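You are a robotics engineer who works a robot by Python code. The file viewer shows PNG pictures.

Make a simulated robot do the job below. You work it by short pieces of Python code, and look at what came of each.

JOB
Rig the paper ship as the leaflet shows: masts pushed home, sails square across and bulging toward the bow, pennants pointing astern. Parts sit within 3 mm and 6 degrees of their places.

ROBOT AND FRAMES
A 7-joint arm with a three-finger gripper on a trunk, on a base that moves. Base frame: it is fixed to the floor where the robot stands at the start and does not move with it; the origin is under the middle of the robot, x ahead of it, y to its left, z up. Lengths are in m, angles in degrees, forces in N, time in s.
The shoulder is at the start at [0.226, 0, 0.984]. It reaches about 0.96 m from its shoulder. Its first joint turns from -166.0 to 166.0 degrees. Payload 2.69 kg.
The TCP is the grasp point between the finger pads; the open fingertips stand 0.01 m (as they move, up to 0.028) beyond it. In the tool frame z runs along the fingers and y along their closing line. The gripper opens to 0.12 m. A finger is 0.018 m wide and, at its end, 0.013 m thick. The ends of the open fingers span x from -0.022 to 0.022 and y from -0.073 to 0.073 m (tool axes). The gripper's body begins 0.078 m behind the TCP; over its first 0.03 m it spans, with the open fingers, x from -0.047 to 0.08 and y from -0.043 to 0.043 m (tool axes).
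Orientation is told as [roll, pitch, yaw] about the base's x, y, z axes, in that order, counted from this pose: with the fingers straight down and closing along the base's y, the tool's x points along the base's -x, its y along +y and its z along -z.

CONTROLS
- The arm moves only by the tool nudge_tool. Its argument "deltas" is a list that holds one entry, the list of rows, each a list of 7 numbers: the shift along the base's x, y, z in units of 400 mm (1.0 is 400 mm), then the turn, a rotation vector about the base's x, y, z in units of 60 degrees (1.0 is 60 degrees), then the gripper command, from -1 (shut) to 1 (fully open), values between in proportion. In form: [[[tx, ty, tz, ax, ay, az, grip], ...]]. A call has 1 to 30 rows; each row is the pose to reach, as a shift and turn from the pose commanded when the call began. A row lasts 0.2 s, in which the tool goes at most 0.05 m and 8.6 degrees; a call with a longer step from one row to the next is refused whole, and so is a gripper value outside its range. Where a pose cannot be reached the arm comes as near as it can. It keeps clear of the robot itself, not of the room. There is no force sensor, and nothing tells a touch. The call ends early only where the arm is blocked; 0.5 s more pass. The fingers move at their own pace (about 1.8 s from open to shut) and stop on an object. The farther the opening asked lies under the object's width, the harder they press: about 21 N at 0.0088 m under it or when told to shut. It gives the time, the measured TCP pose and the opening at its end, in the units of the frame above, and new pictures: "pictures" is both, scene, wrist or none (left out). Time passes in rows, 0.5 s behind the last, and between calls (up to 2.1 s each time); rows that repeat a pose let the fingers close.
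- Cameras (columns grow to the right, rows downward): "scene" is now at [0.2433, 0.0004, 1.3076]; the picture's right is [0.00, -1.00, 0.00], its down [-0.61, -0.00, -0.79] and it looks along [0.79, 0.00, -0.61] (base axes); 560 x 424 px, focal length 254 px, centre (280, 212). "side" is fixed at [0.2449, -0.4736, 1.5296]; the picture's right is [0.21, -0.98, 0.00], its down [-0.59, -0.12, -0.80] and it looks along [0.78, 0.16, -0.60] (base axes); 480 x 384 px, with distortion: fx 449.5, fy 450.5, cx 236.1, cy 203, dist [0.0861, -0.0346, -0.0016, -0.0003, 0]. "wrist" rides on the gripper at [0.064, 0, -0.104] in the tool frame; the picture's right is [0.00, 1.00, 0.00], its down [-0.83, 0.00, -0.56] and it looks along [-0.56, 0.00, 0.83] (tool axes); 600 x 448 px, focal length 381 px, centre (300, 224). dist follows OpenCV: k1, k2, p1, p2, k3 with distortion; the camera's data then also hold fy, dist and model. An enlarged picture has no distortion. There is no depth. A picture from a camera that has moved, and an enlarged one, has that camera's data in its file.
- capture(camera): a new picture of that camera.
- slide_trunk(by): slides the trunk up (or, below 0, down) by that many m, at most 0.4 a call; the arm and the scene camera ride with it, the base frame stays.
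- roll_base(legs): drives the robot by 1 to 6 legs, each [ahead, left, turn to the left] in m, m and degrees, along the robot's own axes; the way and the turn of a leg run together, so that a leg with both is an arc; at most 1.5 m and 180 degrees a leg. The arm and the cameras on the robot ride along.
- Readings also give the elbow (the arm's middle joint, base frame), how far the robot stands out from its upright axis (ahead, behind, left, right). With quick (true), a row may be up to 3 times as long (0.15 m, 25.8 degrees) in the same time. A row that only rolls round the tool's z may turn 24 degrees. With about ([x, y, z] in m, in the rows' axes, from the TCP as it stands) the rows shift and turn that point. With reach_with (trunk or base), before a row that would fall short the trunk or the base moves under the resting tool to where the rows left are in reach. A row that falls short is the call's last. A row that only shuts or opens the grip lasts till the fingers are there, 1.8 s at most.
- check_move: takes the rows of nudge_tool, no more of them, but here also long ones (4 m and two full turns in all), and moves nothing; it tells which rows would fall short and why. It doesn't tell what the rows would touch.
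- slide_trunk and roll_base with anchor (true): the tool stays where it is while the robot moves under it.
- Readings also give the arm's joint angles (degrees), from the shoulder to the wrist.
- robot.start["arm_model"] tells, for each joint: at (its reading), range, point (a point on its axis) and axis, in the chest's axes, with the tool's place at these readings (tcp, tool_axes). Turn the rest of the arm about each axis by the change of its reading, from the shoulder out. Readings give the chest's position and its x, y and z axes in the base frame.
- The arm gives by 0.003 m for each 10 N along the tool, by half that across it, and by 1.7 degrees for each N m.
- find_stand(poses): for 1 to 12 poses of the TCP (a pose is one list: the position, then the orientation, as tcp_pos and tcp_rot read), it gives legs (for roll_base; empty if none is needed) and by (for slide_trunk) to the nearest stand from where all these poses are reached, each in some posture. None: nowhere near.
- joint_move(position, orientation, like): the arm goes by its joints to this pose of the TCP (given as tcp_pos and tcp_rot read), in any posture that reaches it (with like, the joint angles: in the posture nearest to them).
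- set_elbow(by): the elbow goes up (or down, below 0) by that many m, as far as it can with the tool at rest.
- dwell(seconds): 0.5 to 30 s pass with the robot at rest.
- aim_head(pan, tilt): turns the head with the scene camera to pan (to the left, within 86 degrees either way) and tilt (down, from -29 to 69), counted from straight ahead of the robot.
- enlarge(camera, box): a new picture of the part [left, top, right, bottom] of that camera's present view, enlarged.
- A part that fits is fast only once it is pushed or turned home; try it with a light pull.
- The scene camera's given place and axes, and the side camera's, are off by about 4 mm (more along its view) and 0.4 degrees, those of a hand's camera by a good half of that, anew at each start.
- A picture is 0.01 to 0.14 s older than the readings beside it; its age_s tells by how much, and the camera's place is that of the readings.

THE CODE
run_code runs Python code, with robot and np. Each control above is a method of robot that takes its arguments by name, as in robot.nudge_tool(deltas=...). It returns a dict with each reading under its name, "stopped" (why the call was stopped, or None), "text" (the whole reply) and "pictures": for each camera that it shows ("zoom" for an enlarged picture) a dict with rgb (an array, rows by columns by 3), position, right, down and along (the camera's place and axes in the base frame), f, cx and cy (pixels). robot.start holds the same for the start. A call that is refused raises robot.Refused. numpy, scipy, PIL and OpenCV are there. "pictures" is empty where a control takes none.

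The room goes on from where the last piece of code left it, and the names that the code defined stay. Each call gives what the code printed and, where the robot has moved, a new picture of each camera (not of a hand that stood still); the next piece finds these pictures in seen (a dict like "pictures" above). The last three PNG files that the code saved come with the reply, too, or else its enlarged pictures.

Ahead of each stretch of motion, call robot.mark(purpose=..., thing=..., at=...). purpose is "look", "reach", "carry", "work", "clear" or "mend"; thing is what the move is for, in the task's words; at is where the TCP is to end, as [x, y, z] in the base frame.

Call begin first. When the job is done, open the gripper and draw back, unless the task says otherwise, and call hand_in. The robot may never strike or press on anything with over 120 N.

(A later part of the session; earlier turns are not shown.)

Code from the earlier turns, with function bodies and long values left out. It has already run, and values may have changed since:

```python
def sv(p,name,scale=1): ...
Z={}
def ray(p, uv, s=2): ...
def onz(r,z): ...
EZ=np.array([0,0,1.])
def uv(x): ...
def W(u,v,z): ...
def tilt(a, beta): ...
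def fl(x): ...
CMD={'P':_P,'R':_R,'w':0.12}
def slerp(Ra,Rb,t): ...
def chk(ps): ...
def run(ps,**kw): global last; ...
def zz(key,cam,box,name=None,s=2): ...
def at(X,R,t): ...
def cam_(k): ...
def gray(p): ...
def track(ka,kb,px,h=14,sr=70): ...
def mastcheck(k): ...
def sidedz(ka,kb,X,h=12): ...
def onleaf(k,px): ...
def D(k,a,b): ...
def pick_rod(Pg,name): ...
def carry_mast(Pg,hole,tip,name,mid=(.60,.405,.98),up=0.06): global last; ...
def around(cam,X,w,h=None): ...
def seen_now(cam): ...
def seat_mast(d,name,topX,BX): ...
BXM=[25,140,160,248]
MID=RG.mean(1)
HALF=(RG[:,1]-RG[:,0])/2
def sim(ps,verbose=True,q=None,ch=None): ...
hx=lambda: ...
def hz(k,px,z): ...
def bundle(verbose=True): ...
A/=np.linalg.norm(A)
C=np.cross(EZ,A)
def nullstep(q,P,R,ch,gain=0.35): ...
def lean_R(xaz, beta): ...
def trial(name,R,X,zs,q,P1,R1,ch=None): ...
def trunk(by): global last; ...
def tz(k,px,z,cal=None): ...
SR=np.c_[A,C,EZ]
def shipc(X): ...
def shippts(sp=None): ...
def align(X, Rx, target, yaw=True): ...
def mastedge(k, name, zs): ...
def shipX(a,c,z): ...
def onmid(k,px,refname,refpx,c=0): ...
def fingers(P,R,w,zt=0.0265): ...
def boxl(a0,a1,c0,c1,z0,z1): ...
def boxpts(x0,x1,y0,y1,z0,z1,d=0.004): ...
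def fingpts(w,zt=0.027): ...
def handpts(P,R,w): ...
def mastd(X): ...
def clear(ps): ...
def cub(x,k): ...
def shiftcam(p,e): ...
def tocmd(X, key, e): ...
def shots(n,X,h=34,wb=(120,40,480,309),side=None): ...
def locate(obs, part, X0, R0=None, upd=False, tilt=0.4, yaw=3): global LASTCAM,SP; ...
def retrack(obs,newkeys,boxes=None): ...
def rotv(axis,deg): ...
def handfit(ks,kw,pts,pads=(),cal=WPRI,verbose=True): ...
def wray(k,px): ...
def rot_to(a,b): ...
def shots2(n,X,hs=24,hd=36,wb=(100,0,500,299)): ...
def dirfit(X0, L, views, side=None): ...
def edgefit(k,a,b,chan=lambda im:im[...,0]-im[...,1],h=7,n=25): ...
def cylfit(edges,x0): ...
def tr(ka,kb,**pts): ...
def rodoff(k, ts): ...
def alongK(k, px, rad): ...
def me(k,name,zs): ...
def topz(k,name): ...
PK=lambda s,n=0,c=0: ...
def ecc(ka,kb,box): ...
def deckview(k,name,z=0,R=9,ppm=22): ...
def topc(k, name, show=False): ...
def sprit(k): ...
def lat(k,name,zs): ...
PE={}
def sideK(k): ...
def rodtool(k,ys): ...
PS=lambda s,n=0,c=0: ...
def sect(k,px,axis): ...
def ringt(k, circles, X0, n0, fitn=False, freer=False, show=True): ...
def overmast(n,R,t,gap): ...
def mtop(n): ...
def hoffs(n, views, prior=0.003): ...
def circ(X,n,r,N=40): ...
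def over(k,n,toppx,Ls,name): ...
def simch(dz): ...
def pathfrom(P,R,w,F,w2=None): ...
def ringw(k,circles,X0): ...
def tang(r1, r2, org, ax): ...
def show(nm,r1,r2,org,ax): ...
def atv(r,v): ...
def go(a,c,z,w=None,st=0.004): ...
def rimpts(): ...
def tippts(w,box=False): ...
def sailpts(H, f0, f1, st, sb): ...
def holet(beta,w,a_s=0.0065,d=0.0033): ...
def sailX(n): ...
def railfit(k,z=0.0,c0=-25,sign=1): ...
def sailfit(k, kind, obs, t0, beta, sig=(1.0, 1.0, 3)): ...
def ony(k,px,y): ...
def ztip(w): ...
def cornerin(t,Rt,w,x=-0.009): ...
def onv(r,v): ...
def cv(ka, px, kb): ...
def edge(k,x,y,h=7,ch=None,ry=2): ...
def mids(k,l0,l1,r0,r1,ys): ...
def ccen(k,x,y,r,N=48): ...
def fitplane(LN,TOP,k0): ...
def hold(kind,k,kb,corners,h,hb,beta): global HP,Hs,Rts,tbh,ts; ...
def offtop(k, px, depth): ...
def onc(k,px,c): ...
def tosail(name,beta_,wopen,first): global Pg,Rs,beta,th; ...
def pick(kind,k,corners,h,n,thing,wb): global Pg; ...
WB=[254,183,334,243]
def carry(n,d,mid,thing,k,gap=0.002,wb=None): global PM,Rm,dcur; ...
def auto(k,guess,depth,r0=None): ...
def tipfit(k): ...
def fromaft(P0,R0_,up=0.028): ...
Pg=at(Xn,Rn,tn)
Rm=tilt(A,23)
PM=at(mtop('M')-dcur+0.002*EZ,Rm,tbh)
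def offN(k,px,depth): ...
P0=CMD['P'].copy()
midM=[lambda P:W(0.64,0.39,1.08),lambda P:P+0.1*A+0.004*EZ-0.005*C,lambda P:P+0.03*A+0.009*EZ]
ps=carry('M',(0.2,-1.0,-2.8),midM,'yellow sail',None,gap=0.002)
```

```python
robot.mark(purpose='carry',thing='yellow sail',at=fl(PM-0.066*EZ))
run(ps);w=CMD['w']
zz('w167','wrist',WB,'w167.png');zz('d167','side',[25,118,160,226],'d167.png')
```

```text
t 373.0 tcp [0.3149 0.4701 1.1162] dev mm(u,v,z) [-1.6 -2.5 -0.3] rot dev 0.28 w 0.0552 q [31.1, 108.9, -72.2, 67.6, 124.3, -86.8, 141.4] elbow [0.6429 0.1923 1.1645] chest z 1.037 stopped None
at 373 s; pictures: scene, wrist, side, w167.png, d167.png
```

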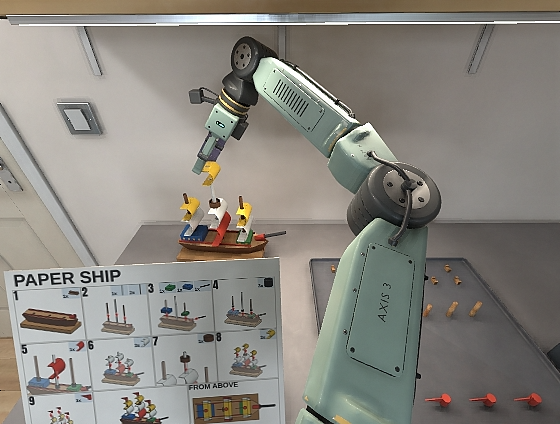

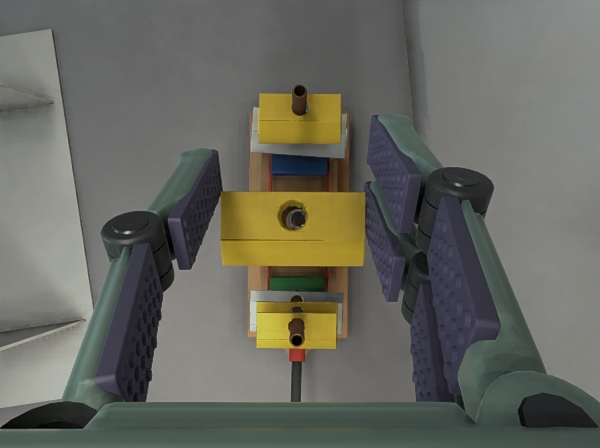

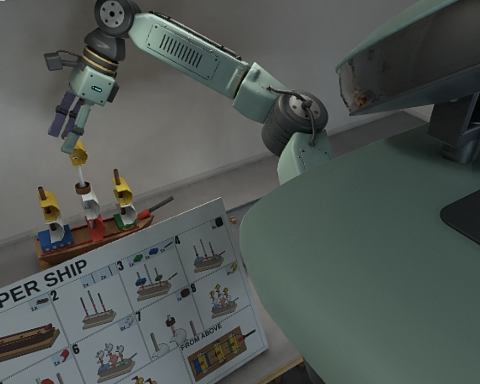

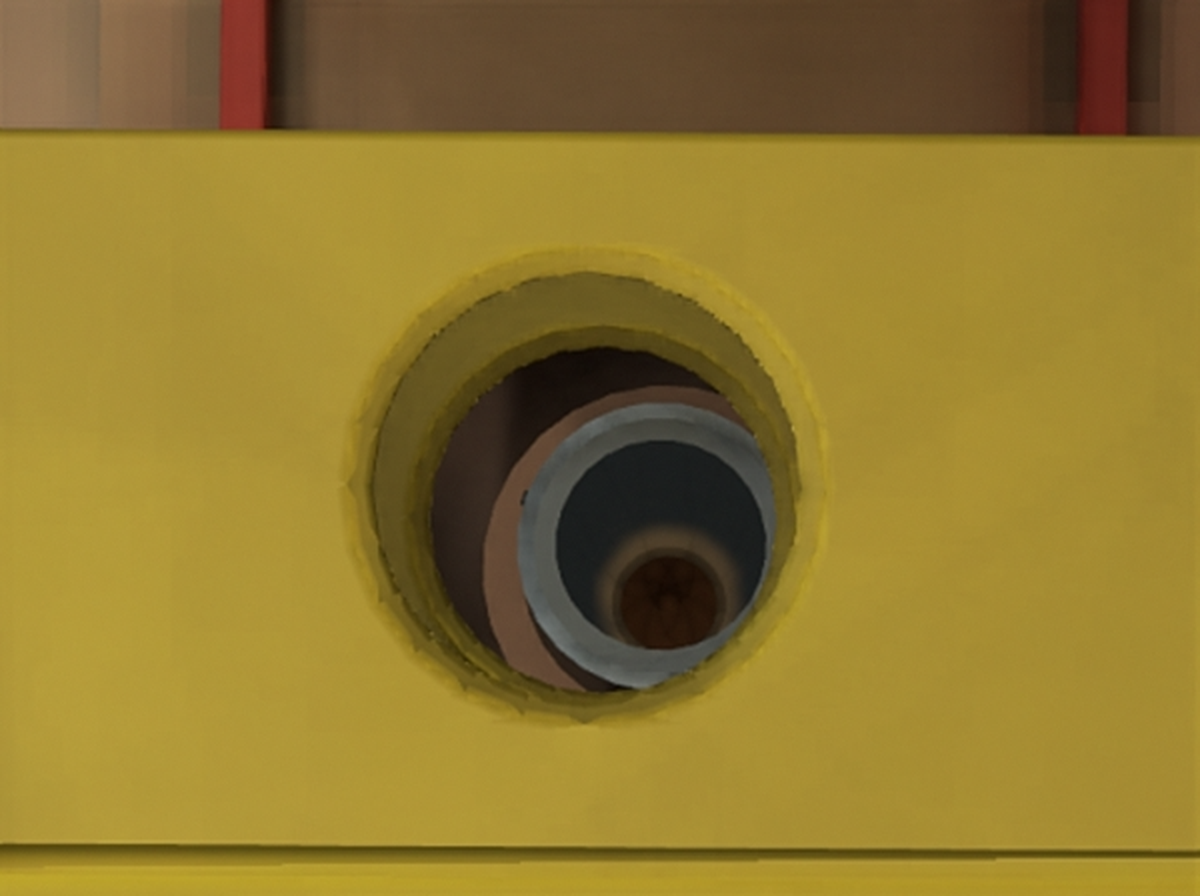

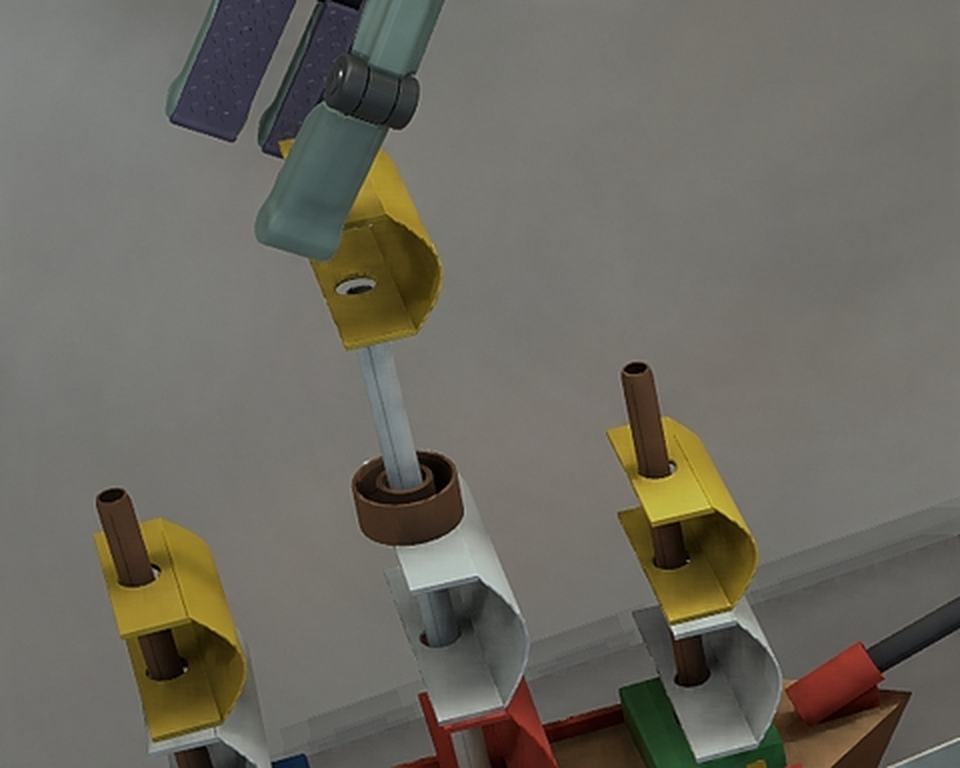

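```python
e=offtop('w167',(661,545),37)
go(-0.7*e[0],-0.7*e[1],0)
zz('w168','wrist',WB,'w168.png')
```

```text
hand off (a,c) [-0.81 -1.79]
t 373.5 tcp [0.3164 0.4733 1.1163] dev mm(u,v,z) [-0.9 -0.5 -0.2] rot dev 0.24 w 0.0552 q [31.0, 108.8, -72.3, 67.2, 124.2, -86.9, 141.2] elbow [0.6441 0.1907 1.1625] chest z 1.037 stopped None
at 374 s; pictures: scene, wrist, side, w168.png
```

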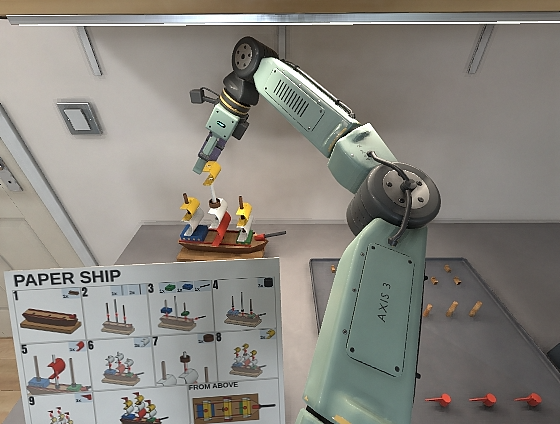

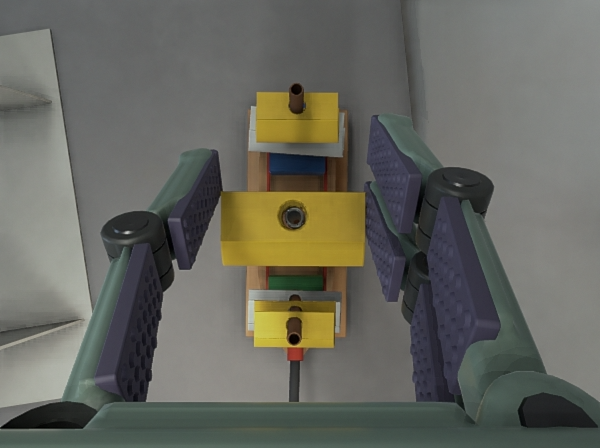

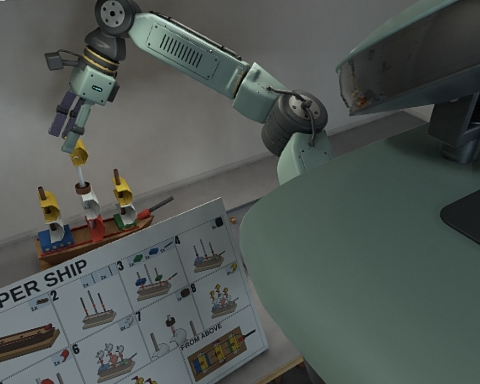

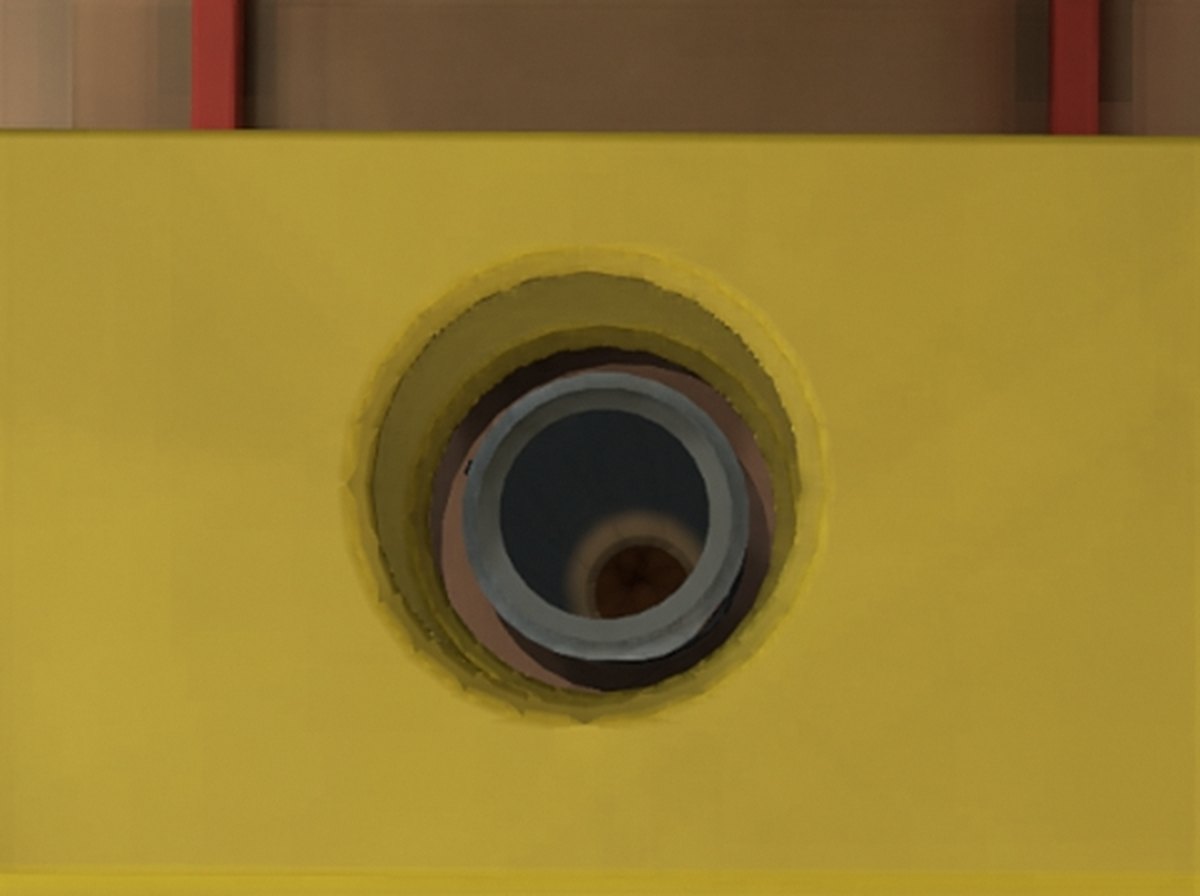

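```python
e=offtop('w168',(604.5,514),36.5)
go(0,0,-32,st=0.0055)
zz('w169','wrist',WB,'w169.png')
```

```text
hand off (a,c) [0.16 0.02]
t 375.1 tcp [0.3159 0.4729 1.0825] dev mm(u,v,z) [-1.4 -0.9 -2. ] rot dev 0.24 w 0.0552 q [32.7, 106.6, -74.0, 71.5, 123.5, -83.5, 141.3] elbow [0.6534 0.1906 1.1497] chest z 1.0368 stopped None
at 375 s; pictures: scene, wrist, side, w169.png
```

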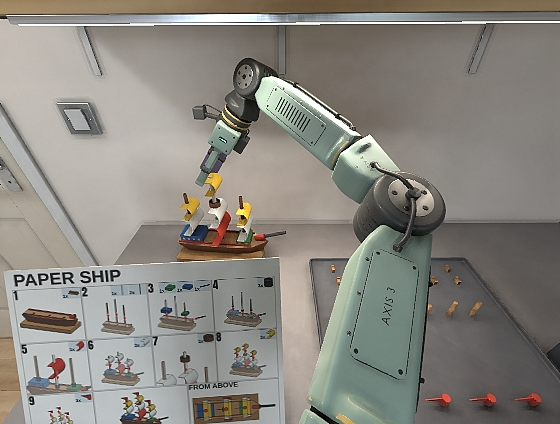

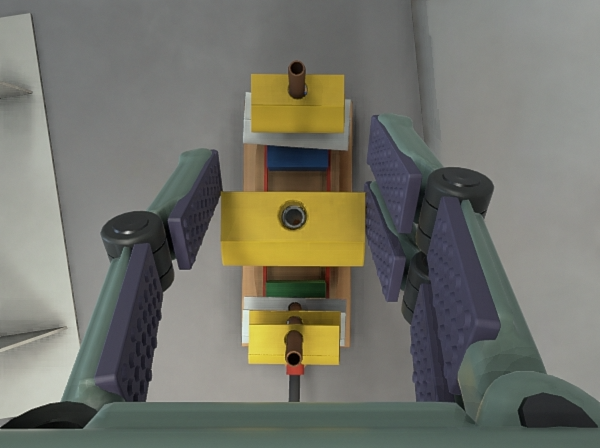

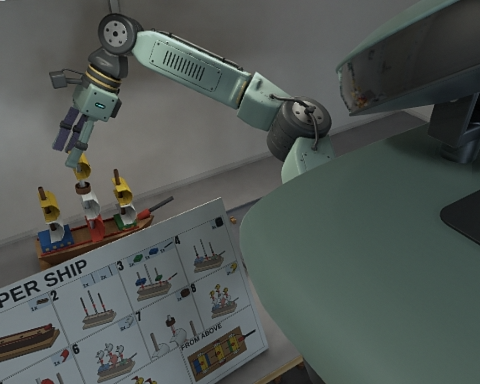

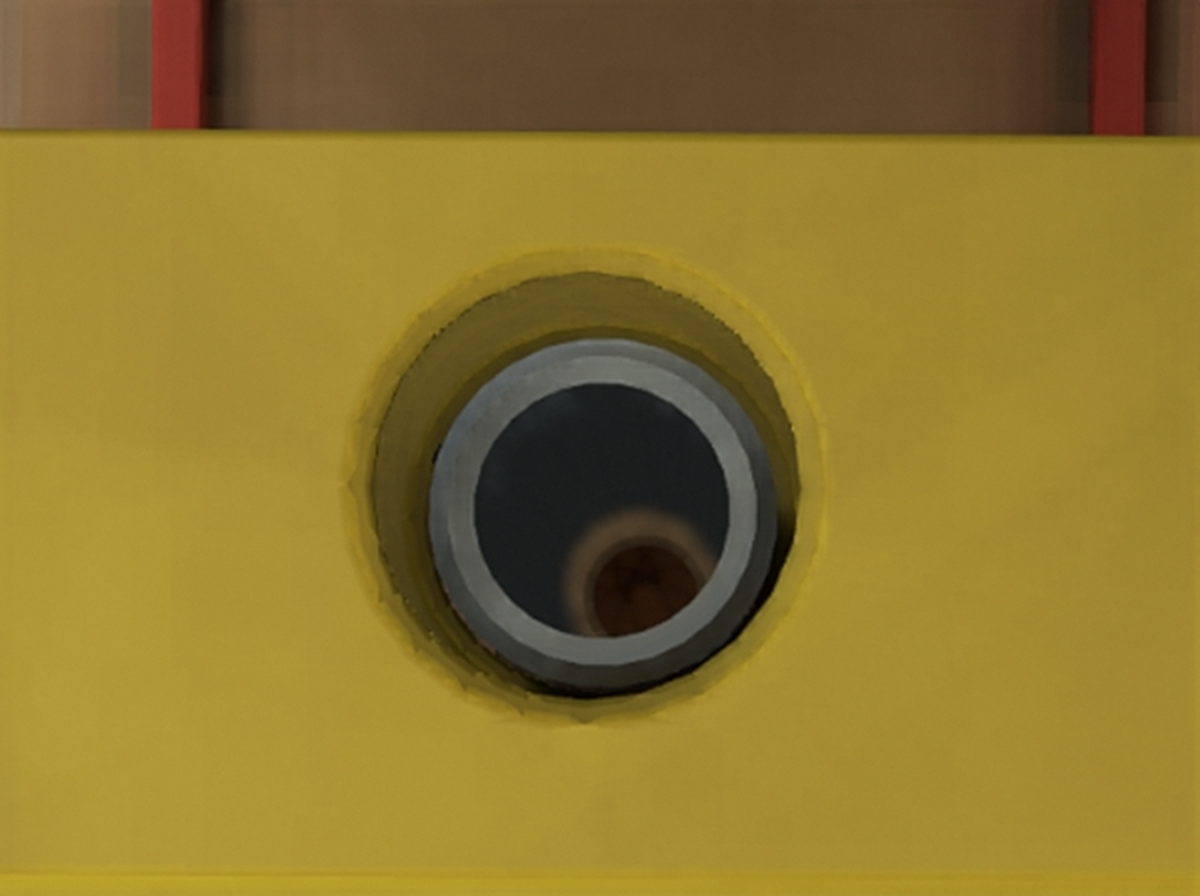

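```python
e=offtop('w169',(602,510),4)
P=CMD['P']-(0.7*e[0]*A+0.6*e[1]*C)/1000
run([(P-z/1000*EZ,Rm,w) for z in (2,6,12,18,24,28)])
zz('w170','wrist',WB,'w170.png');zz('d170','side',BXM,'d170.png')
```

```text
hand off (a,c) [-0.58 -0.32]
t 376.7 tcp [0.3168 0.4733 1.0563] dev mm(u,v,z) [-0.9 -0.6 -0.2] rot dev 0.31 w 0.0552 q [33.7, 104.1, -74.8, 74.4, 121.7, -81.4, 141.5] elbow [0.6598 0.1926 1.1332] chest z 1.0368 stopped None
at 377 s; pictures: scene, wrist, side, w170.png, d170.png
```

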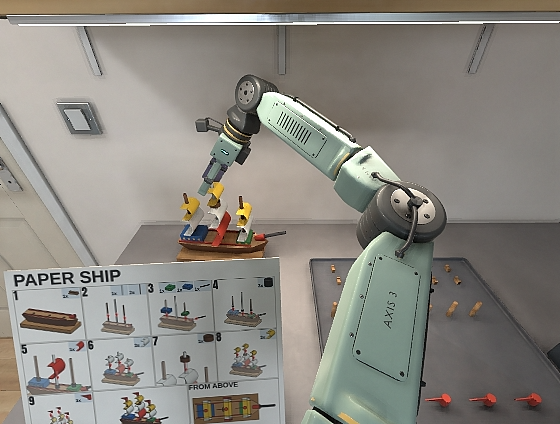

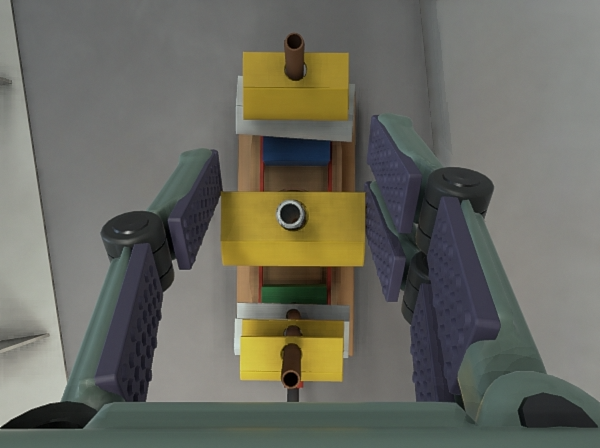

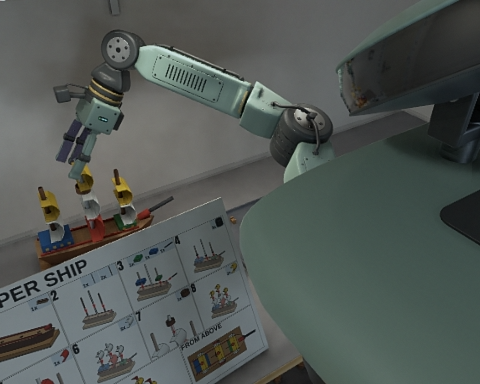

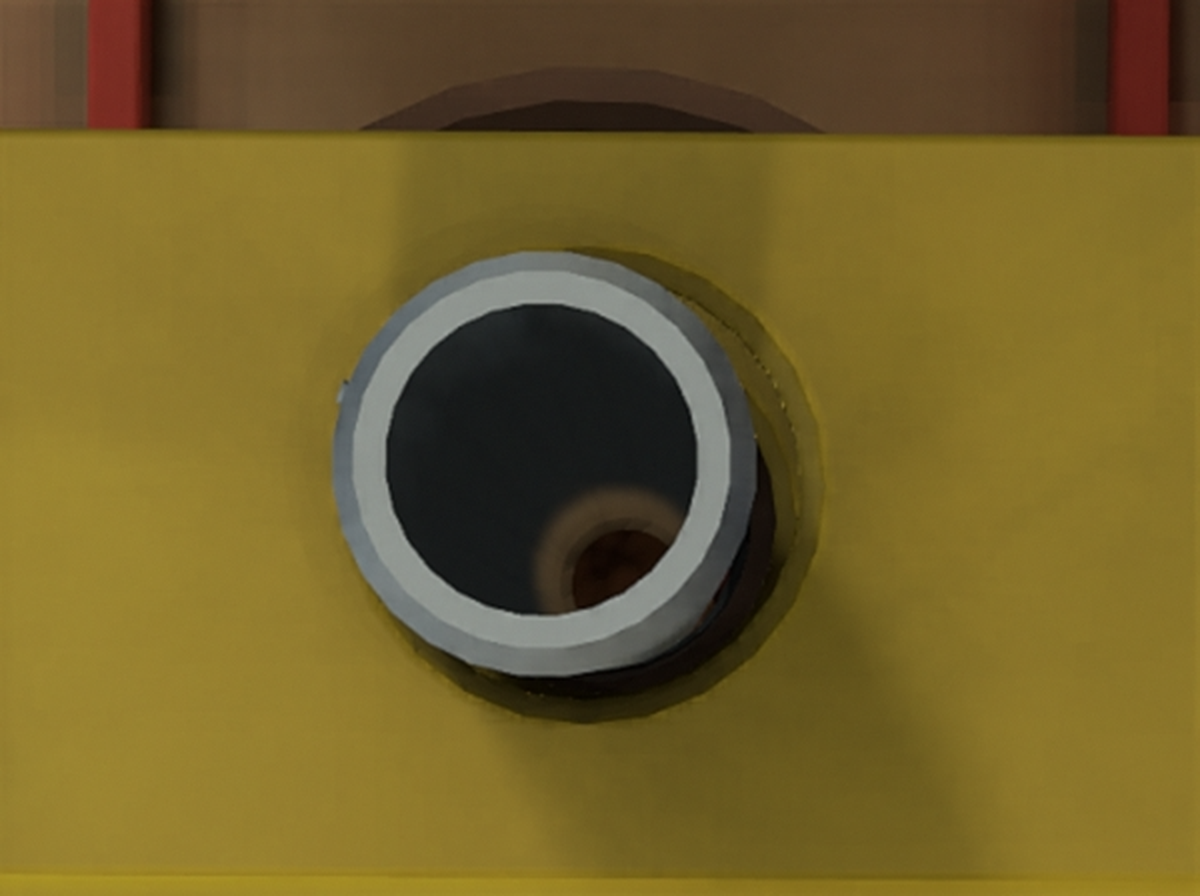

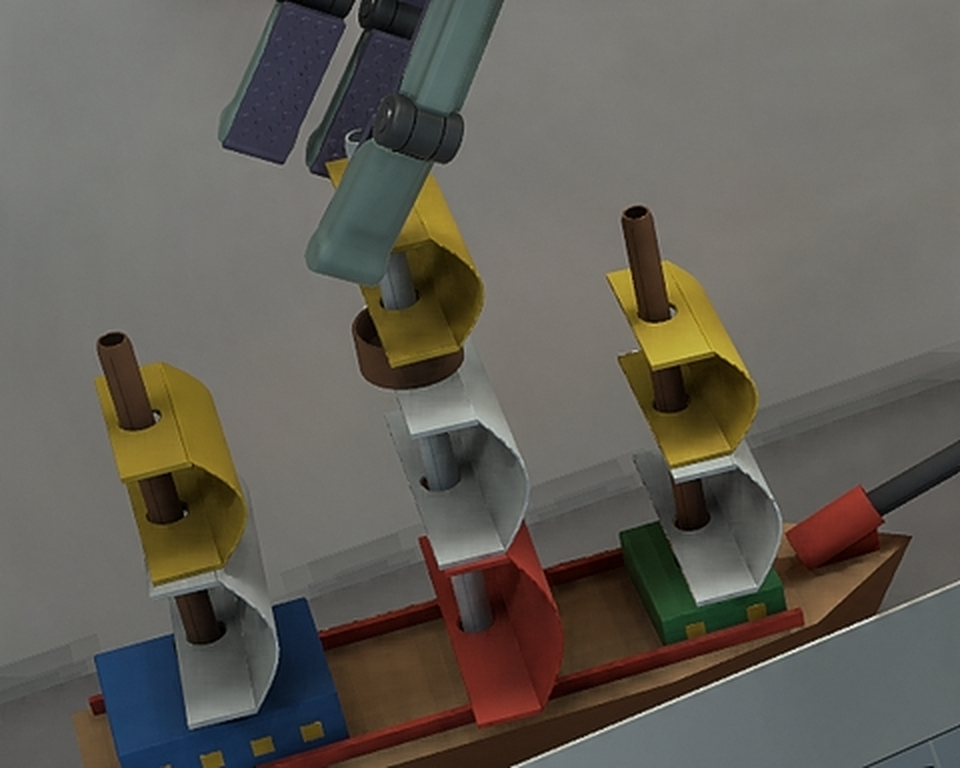

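```python
e=offtop('w170',(542,459),-22.7)
P=CMD['P']-(0.4*e[0]*A+0.5*e[1]*C)/1000-0.003*EZ
run([(P,Rm,w),(P,Rm,0.066)])
zz('w171','wrist',[180,120,420,299],'w171.png');zz('d171','side',BXM,'d171.png');print([topc('d171',n) for n in 'AF'])
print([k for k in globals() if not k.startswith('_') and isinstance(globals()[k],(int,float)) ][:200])
print(list(Z.keys())[:60])
```

```text
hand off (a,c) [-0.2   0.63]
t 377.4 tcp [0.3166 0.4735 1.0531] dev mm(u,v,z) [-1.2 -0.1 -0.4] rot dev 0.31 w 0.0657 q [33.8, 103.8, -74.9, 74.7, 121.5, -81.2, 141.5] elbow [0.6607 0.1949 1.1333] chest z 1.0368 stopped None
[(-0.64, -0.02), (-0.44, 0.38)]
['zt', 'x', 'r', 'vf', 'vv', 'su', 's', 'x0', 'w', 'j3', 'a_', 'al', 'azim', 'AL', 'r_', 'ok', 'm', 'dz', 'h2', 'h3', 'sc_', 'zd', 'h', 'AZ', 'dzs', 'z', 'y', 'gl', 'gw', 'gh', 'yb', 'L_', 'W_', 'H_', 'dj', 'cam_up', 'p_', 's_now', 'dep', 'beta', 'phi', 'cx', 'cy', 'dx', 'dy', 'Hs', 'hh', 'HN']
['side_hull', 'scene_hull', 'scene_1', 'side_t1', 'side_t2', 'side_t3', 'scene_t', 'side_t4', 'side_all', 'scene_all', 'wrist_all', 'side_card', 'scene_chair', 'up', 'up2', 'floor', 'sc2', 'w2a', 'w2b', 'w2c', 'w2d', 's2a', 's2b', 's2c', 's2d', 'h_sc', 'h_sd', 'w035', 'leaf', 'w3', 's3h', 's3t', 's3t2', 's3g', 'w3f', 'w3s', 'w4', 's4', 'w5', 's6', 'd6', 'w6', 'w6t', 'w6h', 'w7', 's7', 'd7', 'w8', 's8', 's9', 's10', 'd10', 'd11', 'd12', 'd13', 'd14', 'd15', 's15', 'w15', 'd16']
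at 377 s; pictures: scene, wrist, side, w171.png, d171.png
```

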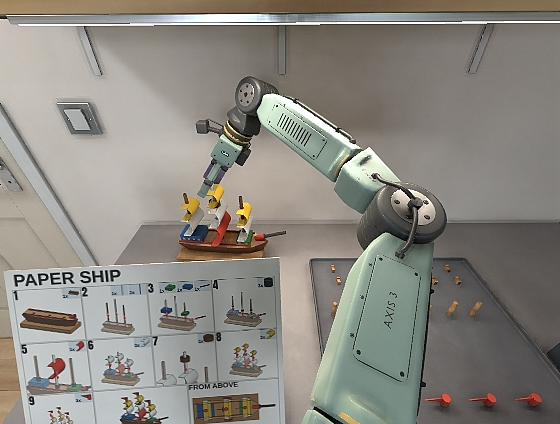

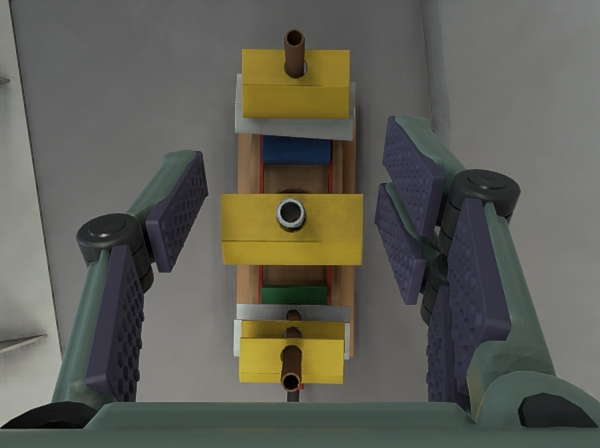

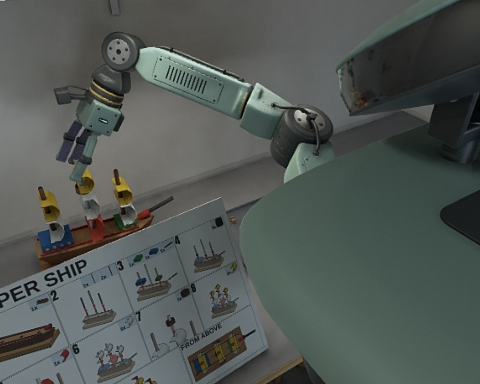

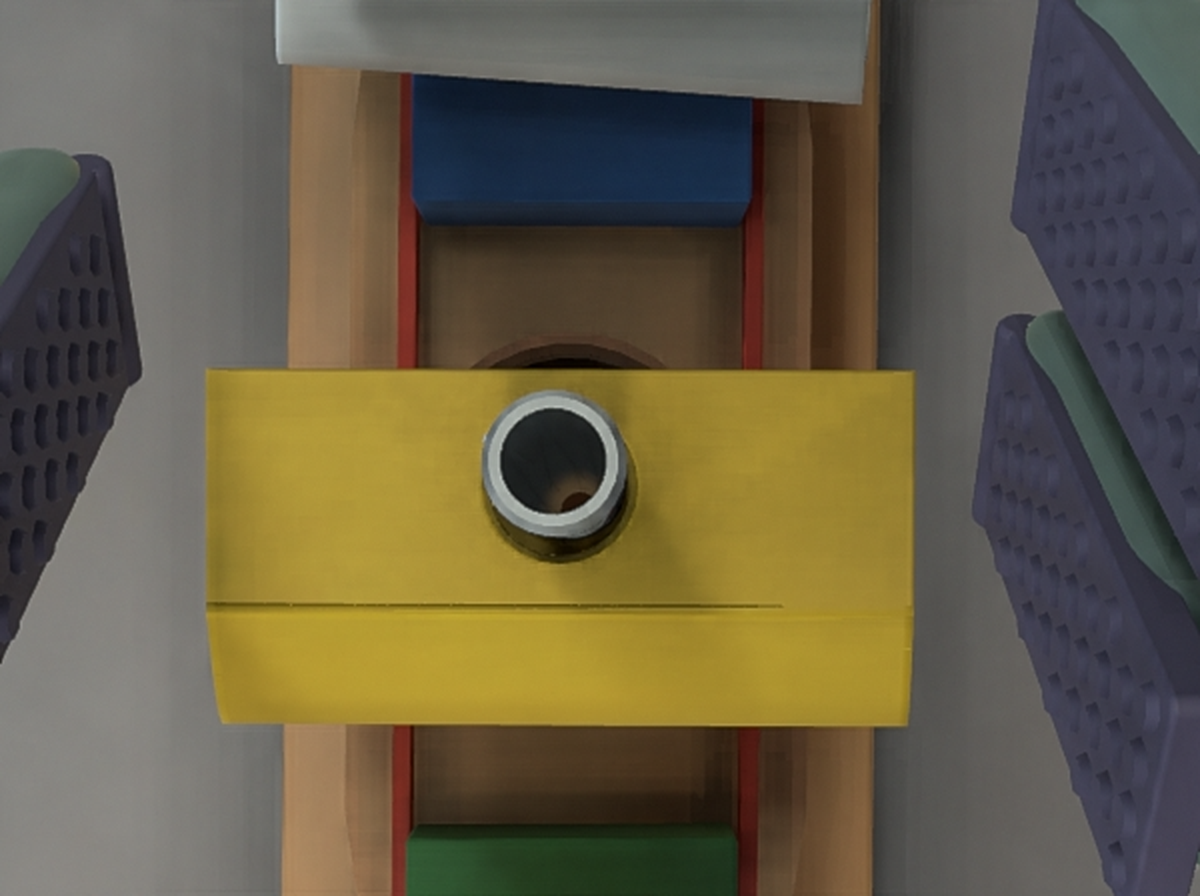

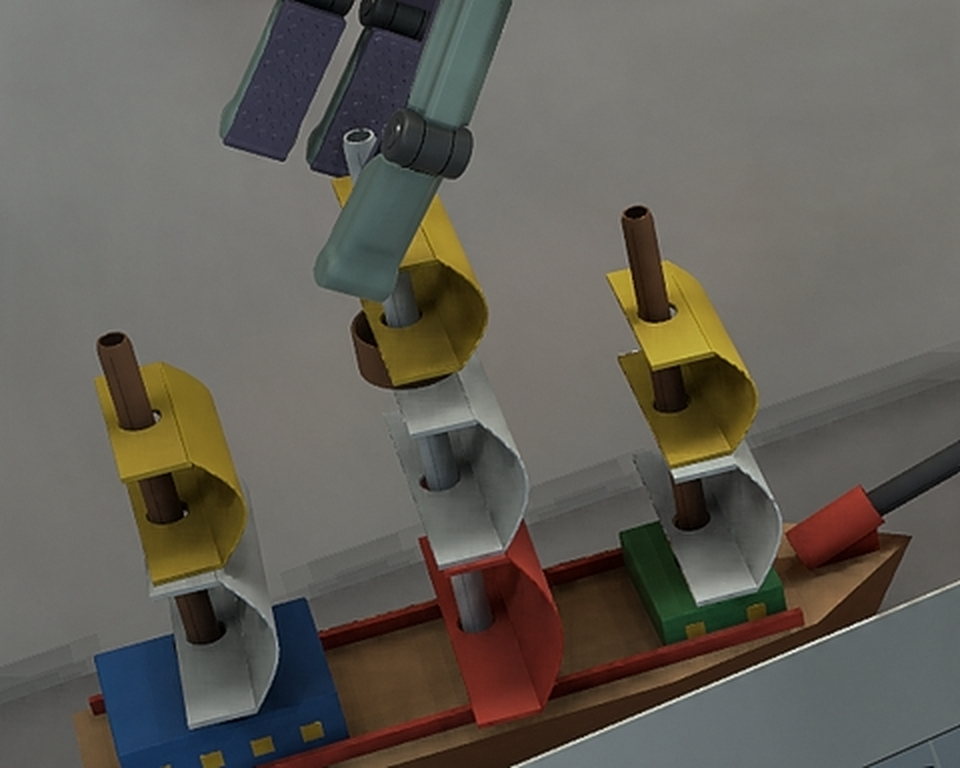

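```python
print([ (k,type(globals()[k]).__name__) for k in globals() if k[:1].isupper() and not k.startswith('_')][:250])
sv(Z['s3t'],'a.png',2);sv(Z['s3t2'],'b.png',2)
```

```text
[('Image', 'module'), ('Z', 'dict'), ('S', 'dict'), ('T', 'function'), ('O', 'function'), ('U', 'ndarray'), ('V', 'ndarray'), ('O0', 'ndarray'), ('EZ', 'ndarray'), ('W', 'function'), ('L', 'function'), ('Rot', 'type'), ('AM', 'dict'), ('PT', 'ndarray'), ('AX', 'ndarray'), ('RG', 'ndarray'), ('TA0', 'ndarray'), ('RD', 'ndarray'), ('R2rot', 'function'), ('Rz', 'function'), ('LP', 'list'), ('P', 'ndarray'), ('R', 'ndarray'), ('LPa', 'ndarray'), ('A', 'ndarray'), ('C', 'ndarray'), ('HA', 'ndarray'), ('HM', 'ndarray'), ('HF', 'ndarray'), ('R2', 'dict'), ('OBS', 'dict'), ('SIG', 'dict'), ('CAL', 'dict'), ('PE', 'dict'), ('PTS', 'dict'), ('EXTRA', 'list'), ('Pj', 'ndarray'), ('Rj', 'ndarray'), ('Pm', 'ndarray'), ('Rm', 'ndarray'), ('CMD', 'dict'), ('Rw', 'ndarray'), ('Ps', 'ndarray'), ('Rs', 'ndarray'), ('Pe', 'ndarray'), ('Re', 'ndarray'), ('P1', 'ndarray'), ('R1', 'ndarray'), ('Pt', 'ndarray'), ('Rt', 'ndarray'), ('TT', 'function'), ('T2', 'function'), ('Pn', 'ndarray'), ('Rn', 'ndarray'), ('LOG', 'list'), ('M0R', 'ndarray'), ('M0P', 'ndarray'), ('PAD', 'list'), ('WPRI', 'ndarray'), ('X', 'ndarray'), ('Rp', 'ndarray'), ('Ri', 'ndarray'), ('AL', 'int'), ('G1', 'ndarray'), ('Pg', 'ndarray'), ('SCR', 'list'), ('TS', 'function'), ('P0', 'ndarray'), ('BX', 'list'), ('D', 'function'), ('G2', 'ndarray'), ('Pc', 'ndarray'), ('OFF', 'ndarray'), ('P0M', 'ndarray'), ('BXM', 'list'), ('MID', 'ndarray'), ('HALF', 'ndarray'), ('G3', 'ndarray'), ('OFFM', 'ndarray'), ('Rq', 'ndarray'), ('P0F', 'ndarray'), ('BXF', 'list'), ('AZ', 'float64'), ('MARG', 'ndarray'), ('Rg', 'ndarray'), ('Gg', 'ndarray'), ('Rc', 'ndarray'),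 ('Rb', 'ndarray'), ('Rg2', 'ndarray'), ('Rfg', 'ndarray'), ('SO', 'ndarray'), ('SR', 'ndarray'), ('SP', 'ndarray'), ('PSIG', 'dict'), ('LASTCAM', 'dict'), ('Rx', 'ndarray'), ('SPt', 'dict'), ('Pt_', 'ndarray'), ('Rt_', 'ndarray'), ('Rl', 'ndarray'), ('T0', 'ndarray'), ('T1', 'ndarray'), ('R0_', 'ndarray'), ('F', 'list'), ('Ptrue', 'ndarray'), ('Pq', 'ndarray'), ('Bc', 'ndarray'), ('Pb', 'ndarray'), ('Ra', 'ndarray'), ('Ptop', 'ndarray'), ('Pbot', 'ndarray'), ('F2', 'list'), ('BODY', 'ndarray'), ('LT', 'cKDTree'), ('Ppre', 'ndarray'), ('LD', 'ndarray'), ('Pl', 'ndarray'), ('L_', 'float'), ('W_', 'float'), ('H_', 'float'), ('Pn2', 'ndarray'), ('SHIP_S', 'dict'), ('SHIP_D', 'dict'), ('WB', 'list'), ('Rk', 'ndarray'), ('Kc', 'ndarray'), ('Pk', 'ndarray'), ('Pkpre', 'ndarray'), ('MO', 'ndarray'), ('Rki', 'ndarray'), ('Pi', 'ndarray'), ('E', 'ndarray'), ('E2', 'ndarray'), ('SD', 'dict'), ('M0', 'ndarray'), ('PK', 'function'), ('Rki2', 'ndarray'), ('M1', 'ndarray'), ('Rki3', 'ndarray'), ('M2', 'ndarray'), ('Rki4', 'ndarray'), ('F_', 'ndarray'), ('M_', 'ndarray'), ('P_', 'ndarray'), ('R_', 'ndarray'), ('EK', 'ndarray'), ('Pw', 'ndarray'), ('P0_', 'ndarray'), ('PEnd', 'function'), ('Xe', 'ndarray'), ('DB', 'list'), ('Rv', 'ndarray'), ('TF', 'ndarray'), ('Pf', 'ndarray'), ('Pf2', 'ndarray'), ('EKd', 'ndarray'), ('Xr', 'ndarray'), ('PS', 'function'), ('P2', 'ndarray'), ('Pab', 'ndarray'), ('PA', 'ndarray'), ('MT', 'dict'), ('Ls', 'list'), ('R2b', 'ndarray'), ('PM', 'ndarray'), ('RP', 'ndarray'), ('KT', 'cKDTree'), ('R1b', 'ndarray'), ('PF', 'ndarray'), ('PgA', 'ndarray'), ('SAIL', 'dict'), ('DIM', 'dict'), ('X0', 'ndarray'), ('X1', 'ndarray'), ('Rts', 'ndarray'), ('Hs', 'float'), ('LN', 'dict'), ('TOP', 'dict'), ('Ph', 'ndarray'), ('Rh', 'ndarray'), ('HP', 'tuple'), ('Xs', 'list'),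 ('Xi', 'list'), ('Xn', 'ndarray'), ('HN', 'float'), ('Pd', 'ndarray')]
at 377 s; pictures: a.png, b.png
```

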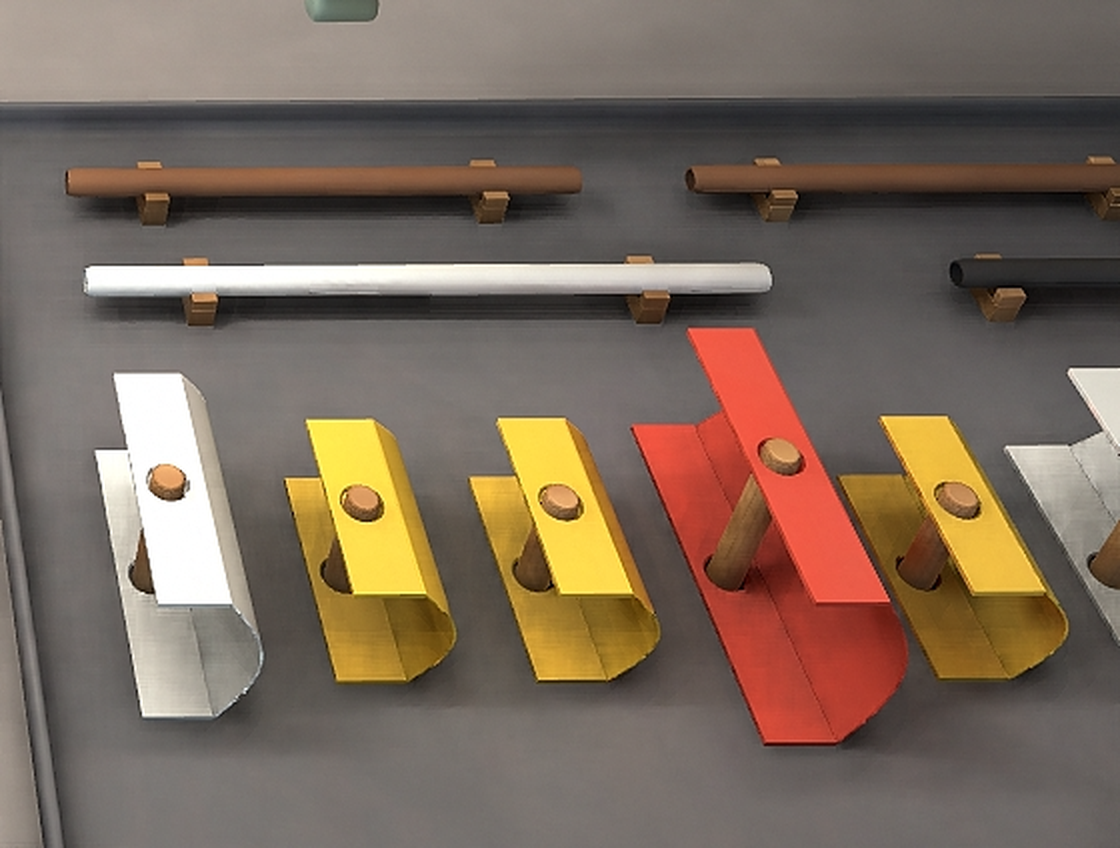

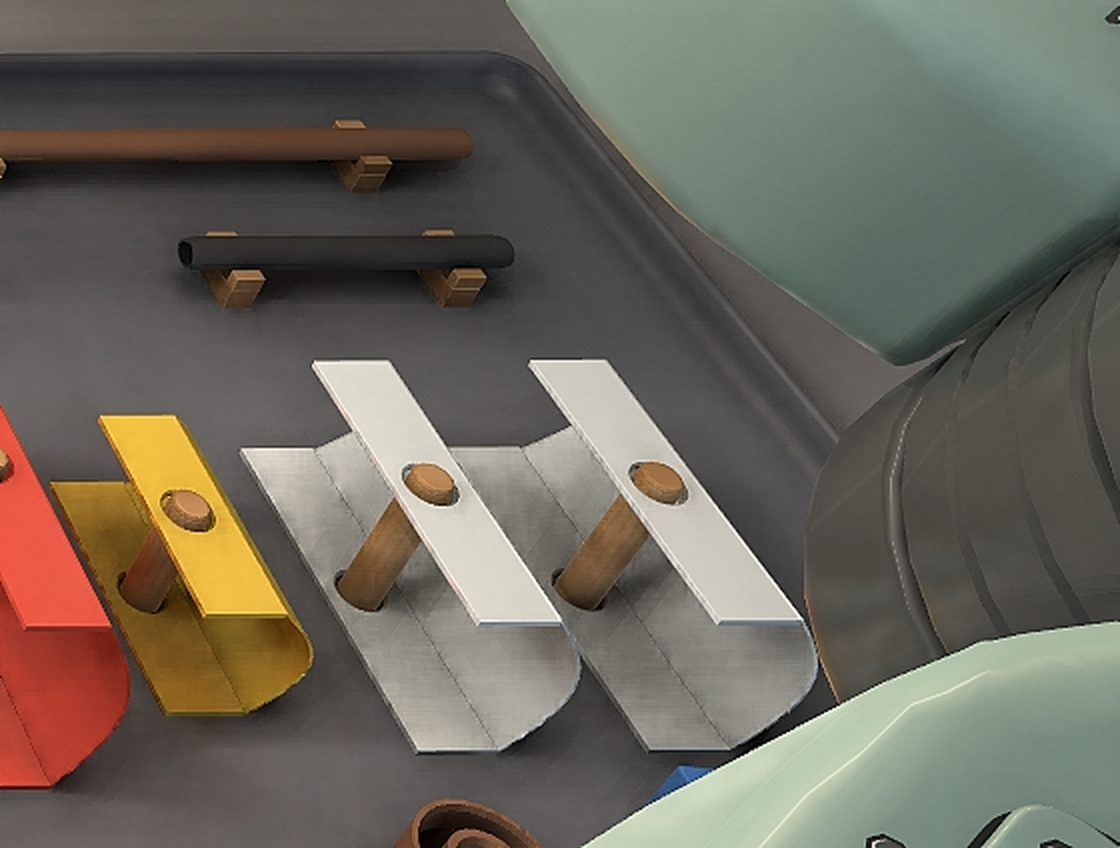

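```python
c=cam_('s3t')
for a,b in (((68,182),(580,180)),((86,281),(771,277))):
    X1,X2=onz(ray(c,a),0.821),onz(ray(c,b),0.821);print(uv(X1),uv(X2),np.linalg.norm(X1-X2))
print(HALF,MID,[k for k in PE if 'm' in k.lower()][:40])
```

```text
[0.6124 0.3909 0.821 ] [0.7838 0.3913 0.821 ] 0.17135320259851286
[0.6124 0.3491 0.821 ] [0.8308 0.3502 0.821 ] 0.21846219196237907
[164.   95.  147.   72.5 164.  115.  172. ] [ 0.  29.   0.  74.5  0.   0.   0. ] []
at 377 s; pictures: none, as the robot has not moved
```

```python
Rmm=tilt(A,20);tm=np.array([-0.0033,-0.0003,0.009]);dM=SR@np.array([-0.2,-1.5,-2.8])/1000
Pmm=at(shipX(-0.5,0,194.3)-dM,Rmm,tm);P0,R0_=CMD['P'].copy(),CMD['R'].copy();print(np.round(shipc(P0)*1000,1),np.round(shipc(Pmm)*1000,1))
ps=[(P0+(Pmm-P0)*t+dz*EZ,slerp(R0_,Rmm,t),0.066) for t,dz in ((0.35,0.005),(0.75,0.003),(1,0))]+[(Pmm,Rmm,0.018)]
sim(ps+[(Pmm+0.025*EZ,Rmm,0.009)]);clear(ps)
for p in ps:print(np.round(shipc(p[0]+p[1]@np.array([-0.022,0,ztip(p[2])]))*1000,1))
robot.mark(purpose='mend',thing='main mast',at=fl(Pmm))
run(ps)
zz('w172','wrist',[200,110,400,259],'w172.png');zz('w172f','wrist',[0,0,600,448],'w172f.png');zz('d172','side',BXM,'d172.png')
```

```text
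[ -1.1   2.1 193. ] [ -0.3   1.8 206.7]
sim: n 5 q [ 25. 112. -78.  64. 119. -95. 142.] elbow [0.6061 0.2003 1.1805] min elbow z 1.151 leaf 0.139 err 0.0000 wrist top 1.313 margin 12
hand: leaflet 0.233 masts mm {'A': np.float64(60.2), 'M': np.float64(2.5), 'F': np.float64(62.7)} lowest z 1.0290
[  7.    2.1 171.9]
[ 10.4   1.9 176.3]
[ 12.4   1.8 177.4]
[ 11.1   1.8 173.7]
t 379.5 tcp [0.3176 0.4728 1.0667] dev mm(u,v,z) [-0.9 -0.4 -0.5] rot dev 0.10 w 0.0176 q [26.7, 111.5, -80.4, 67.2, 119.3, -91.0, 142.6] elbow [0.615  0.1979 1.1751] chest z 1.0385 stopped None
at 380 s; pictures: scene, wrist, side, w172.png, w172f.png, d172.png
```

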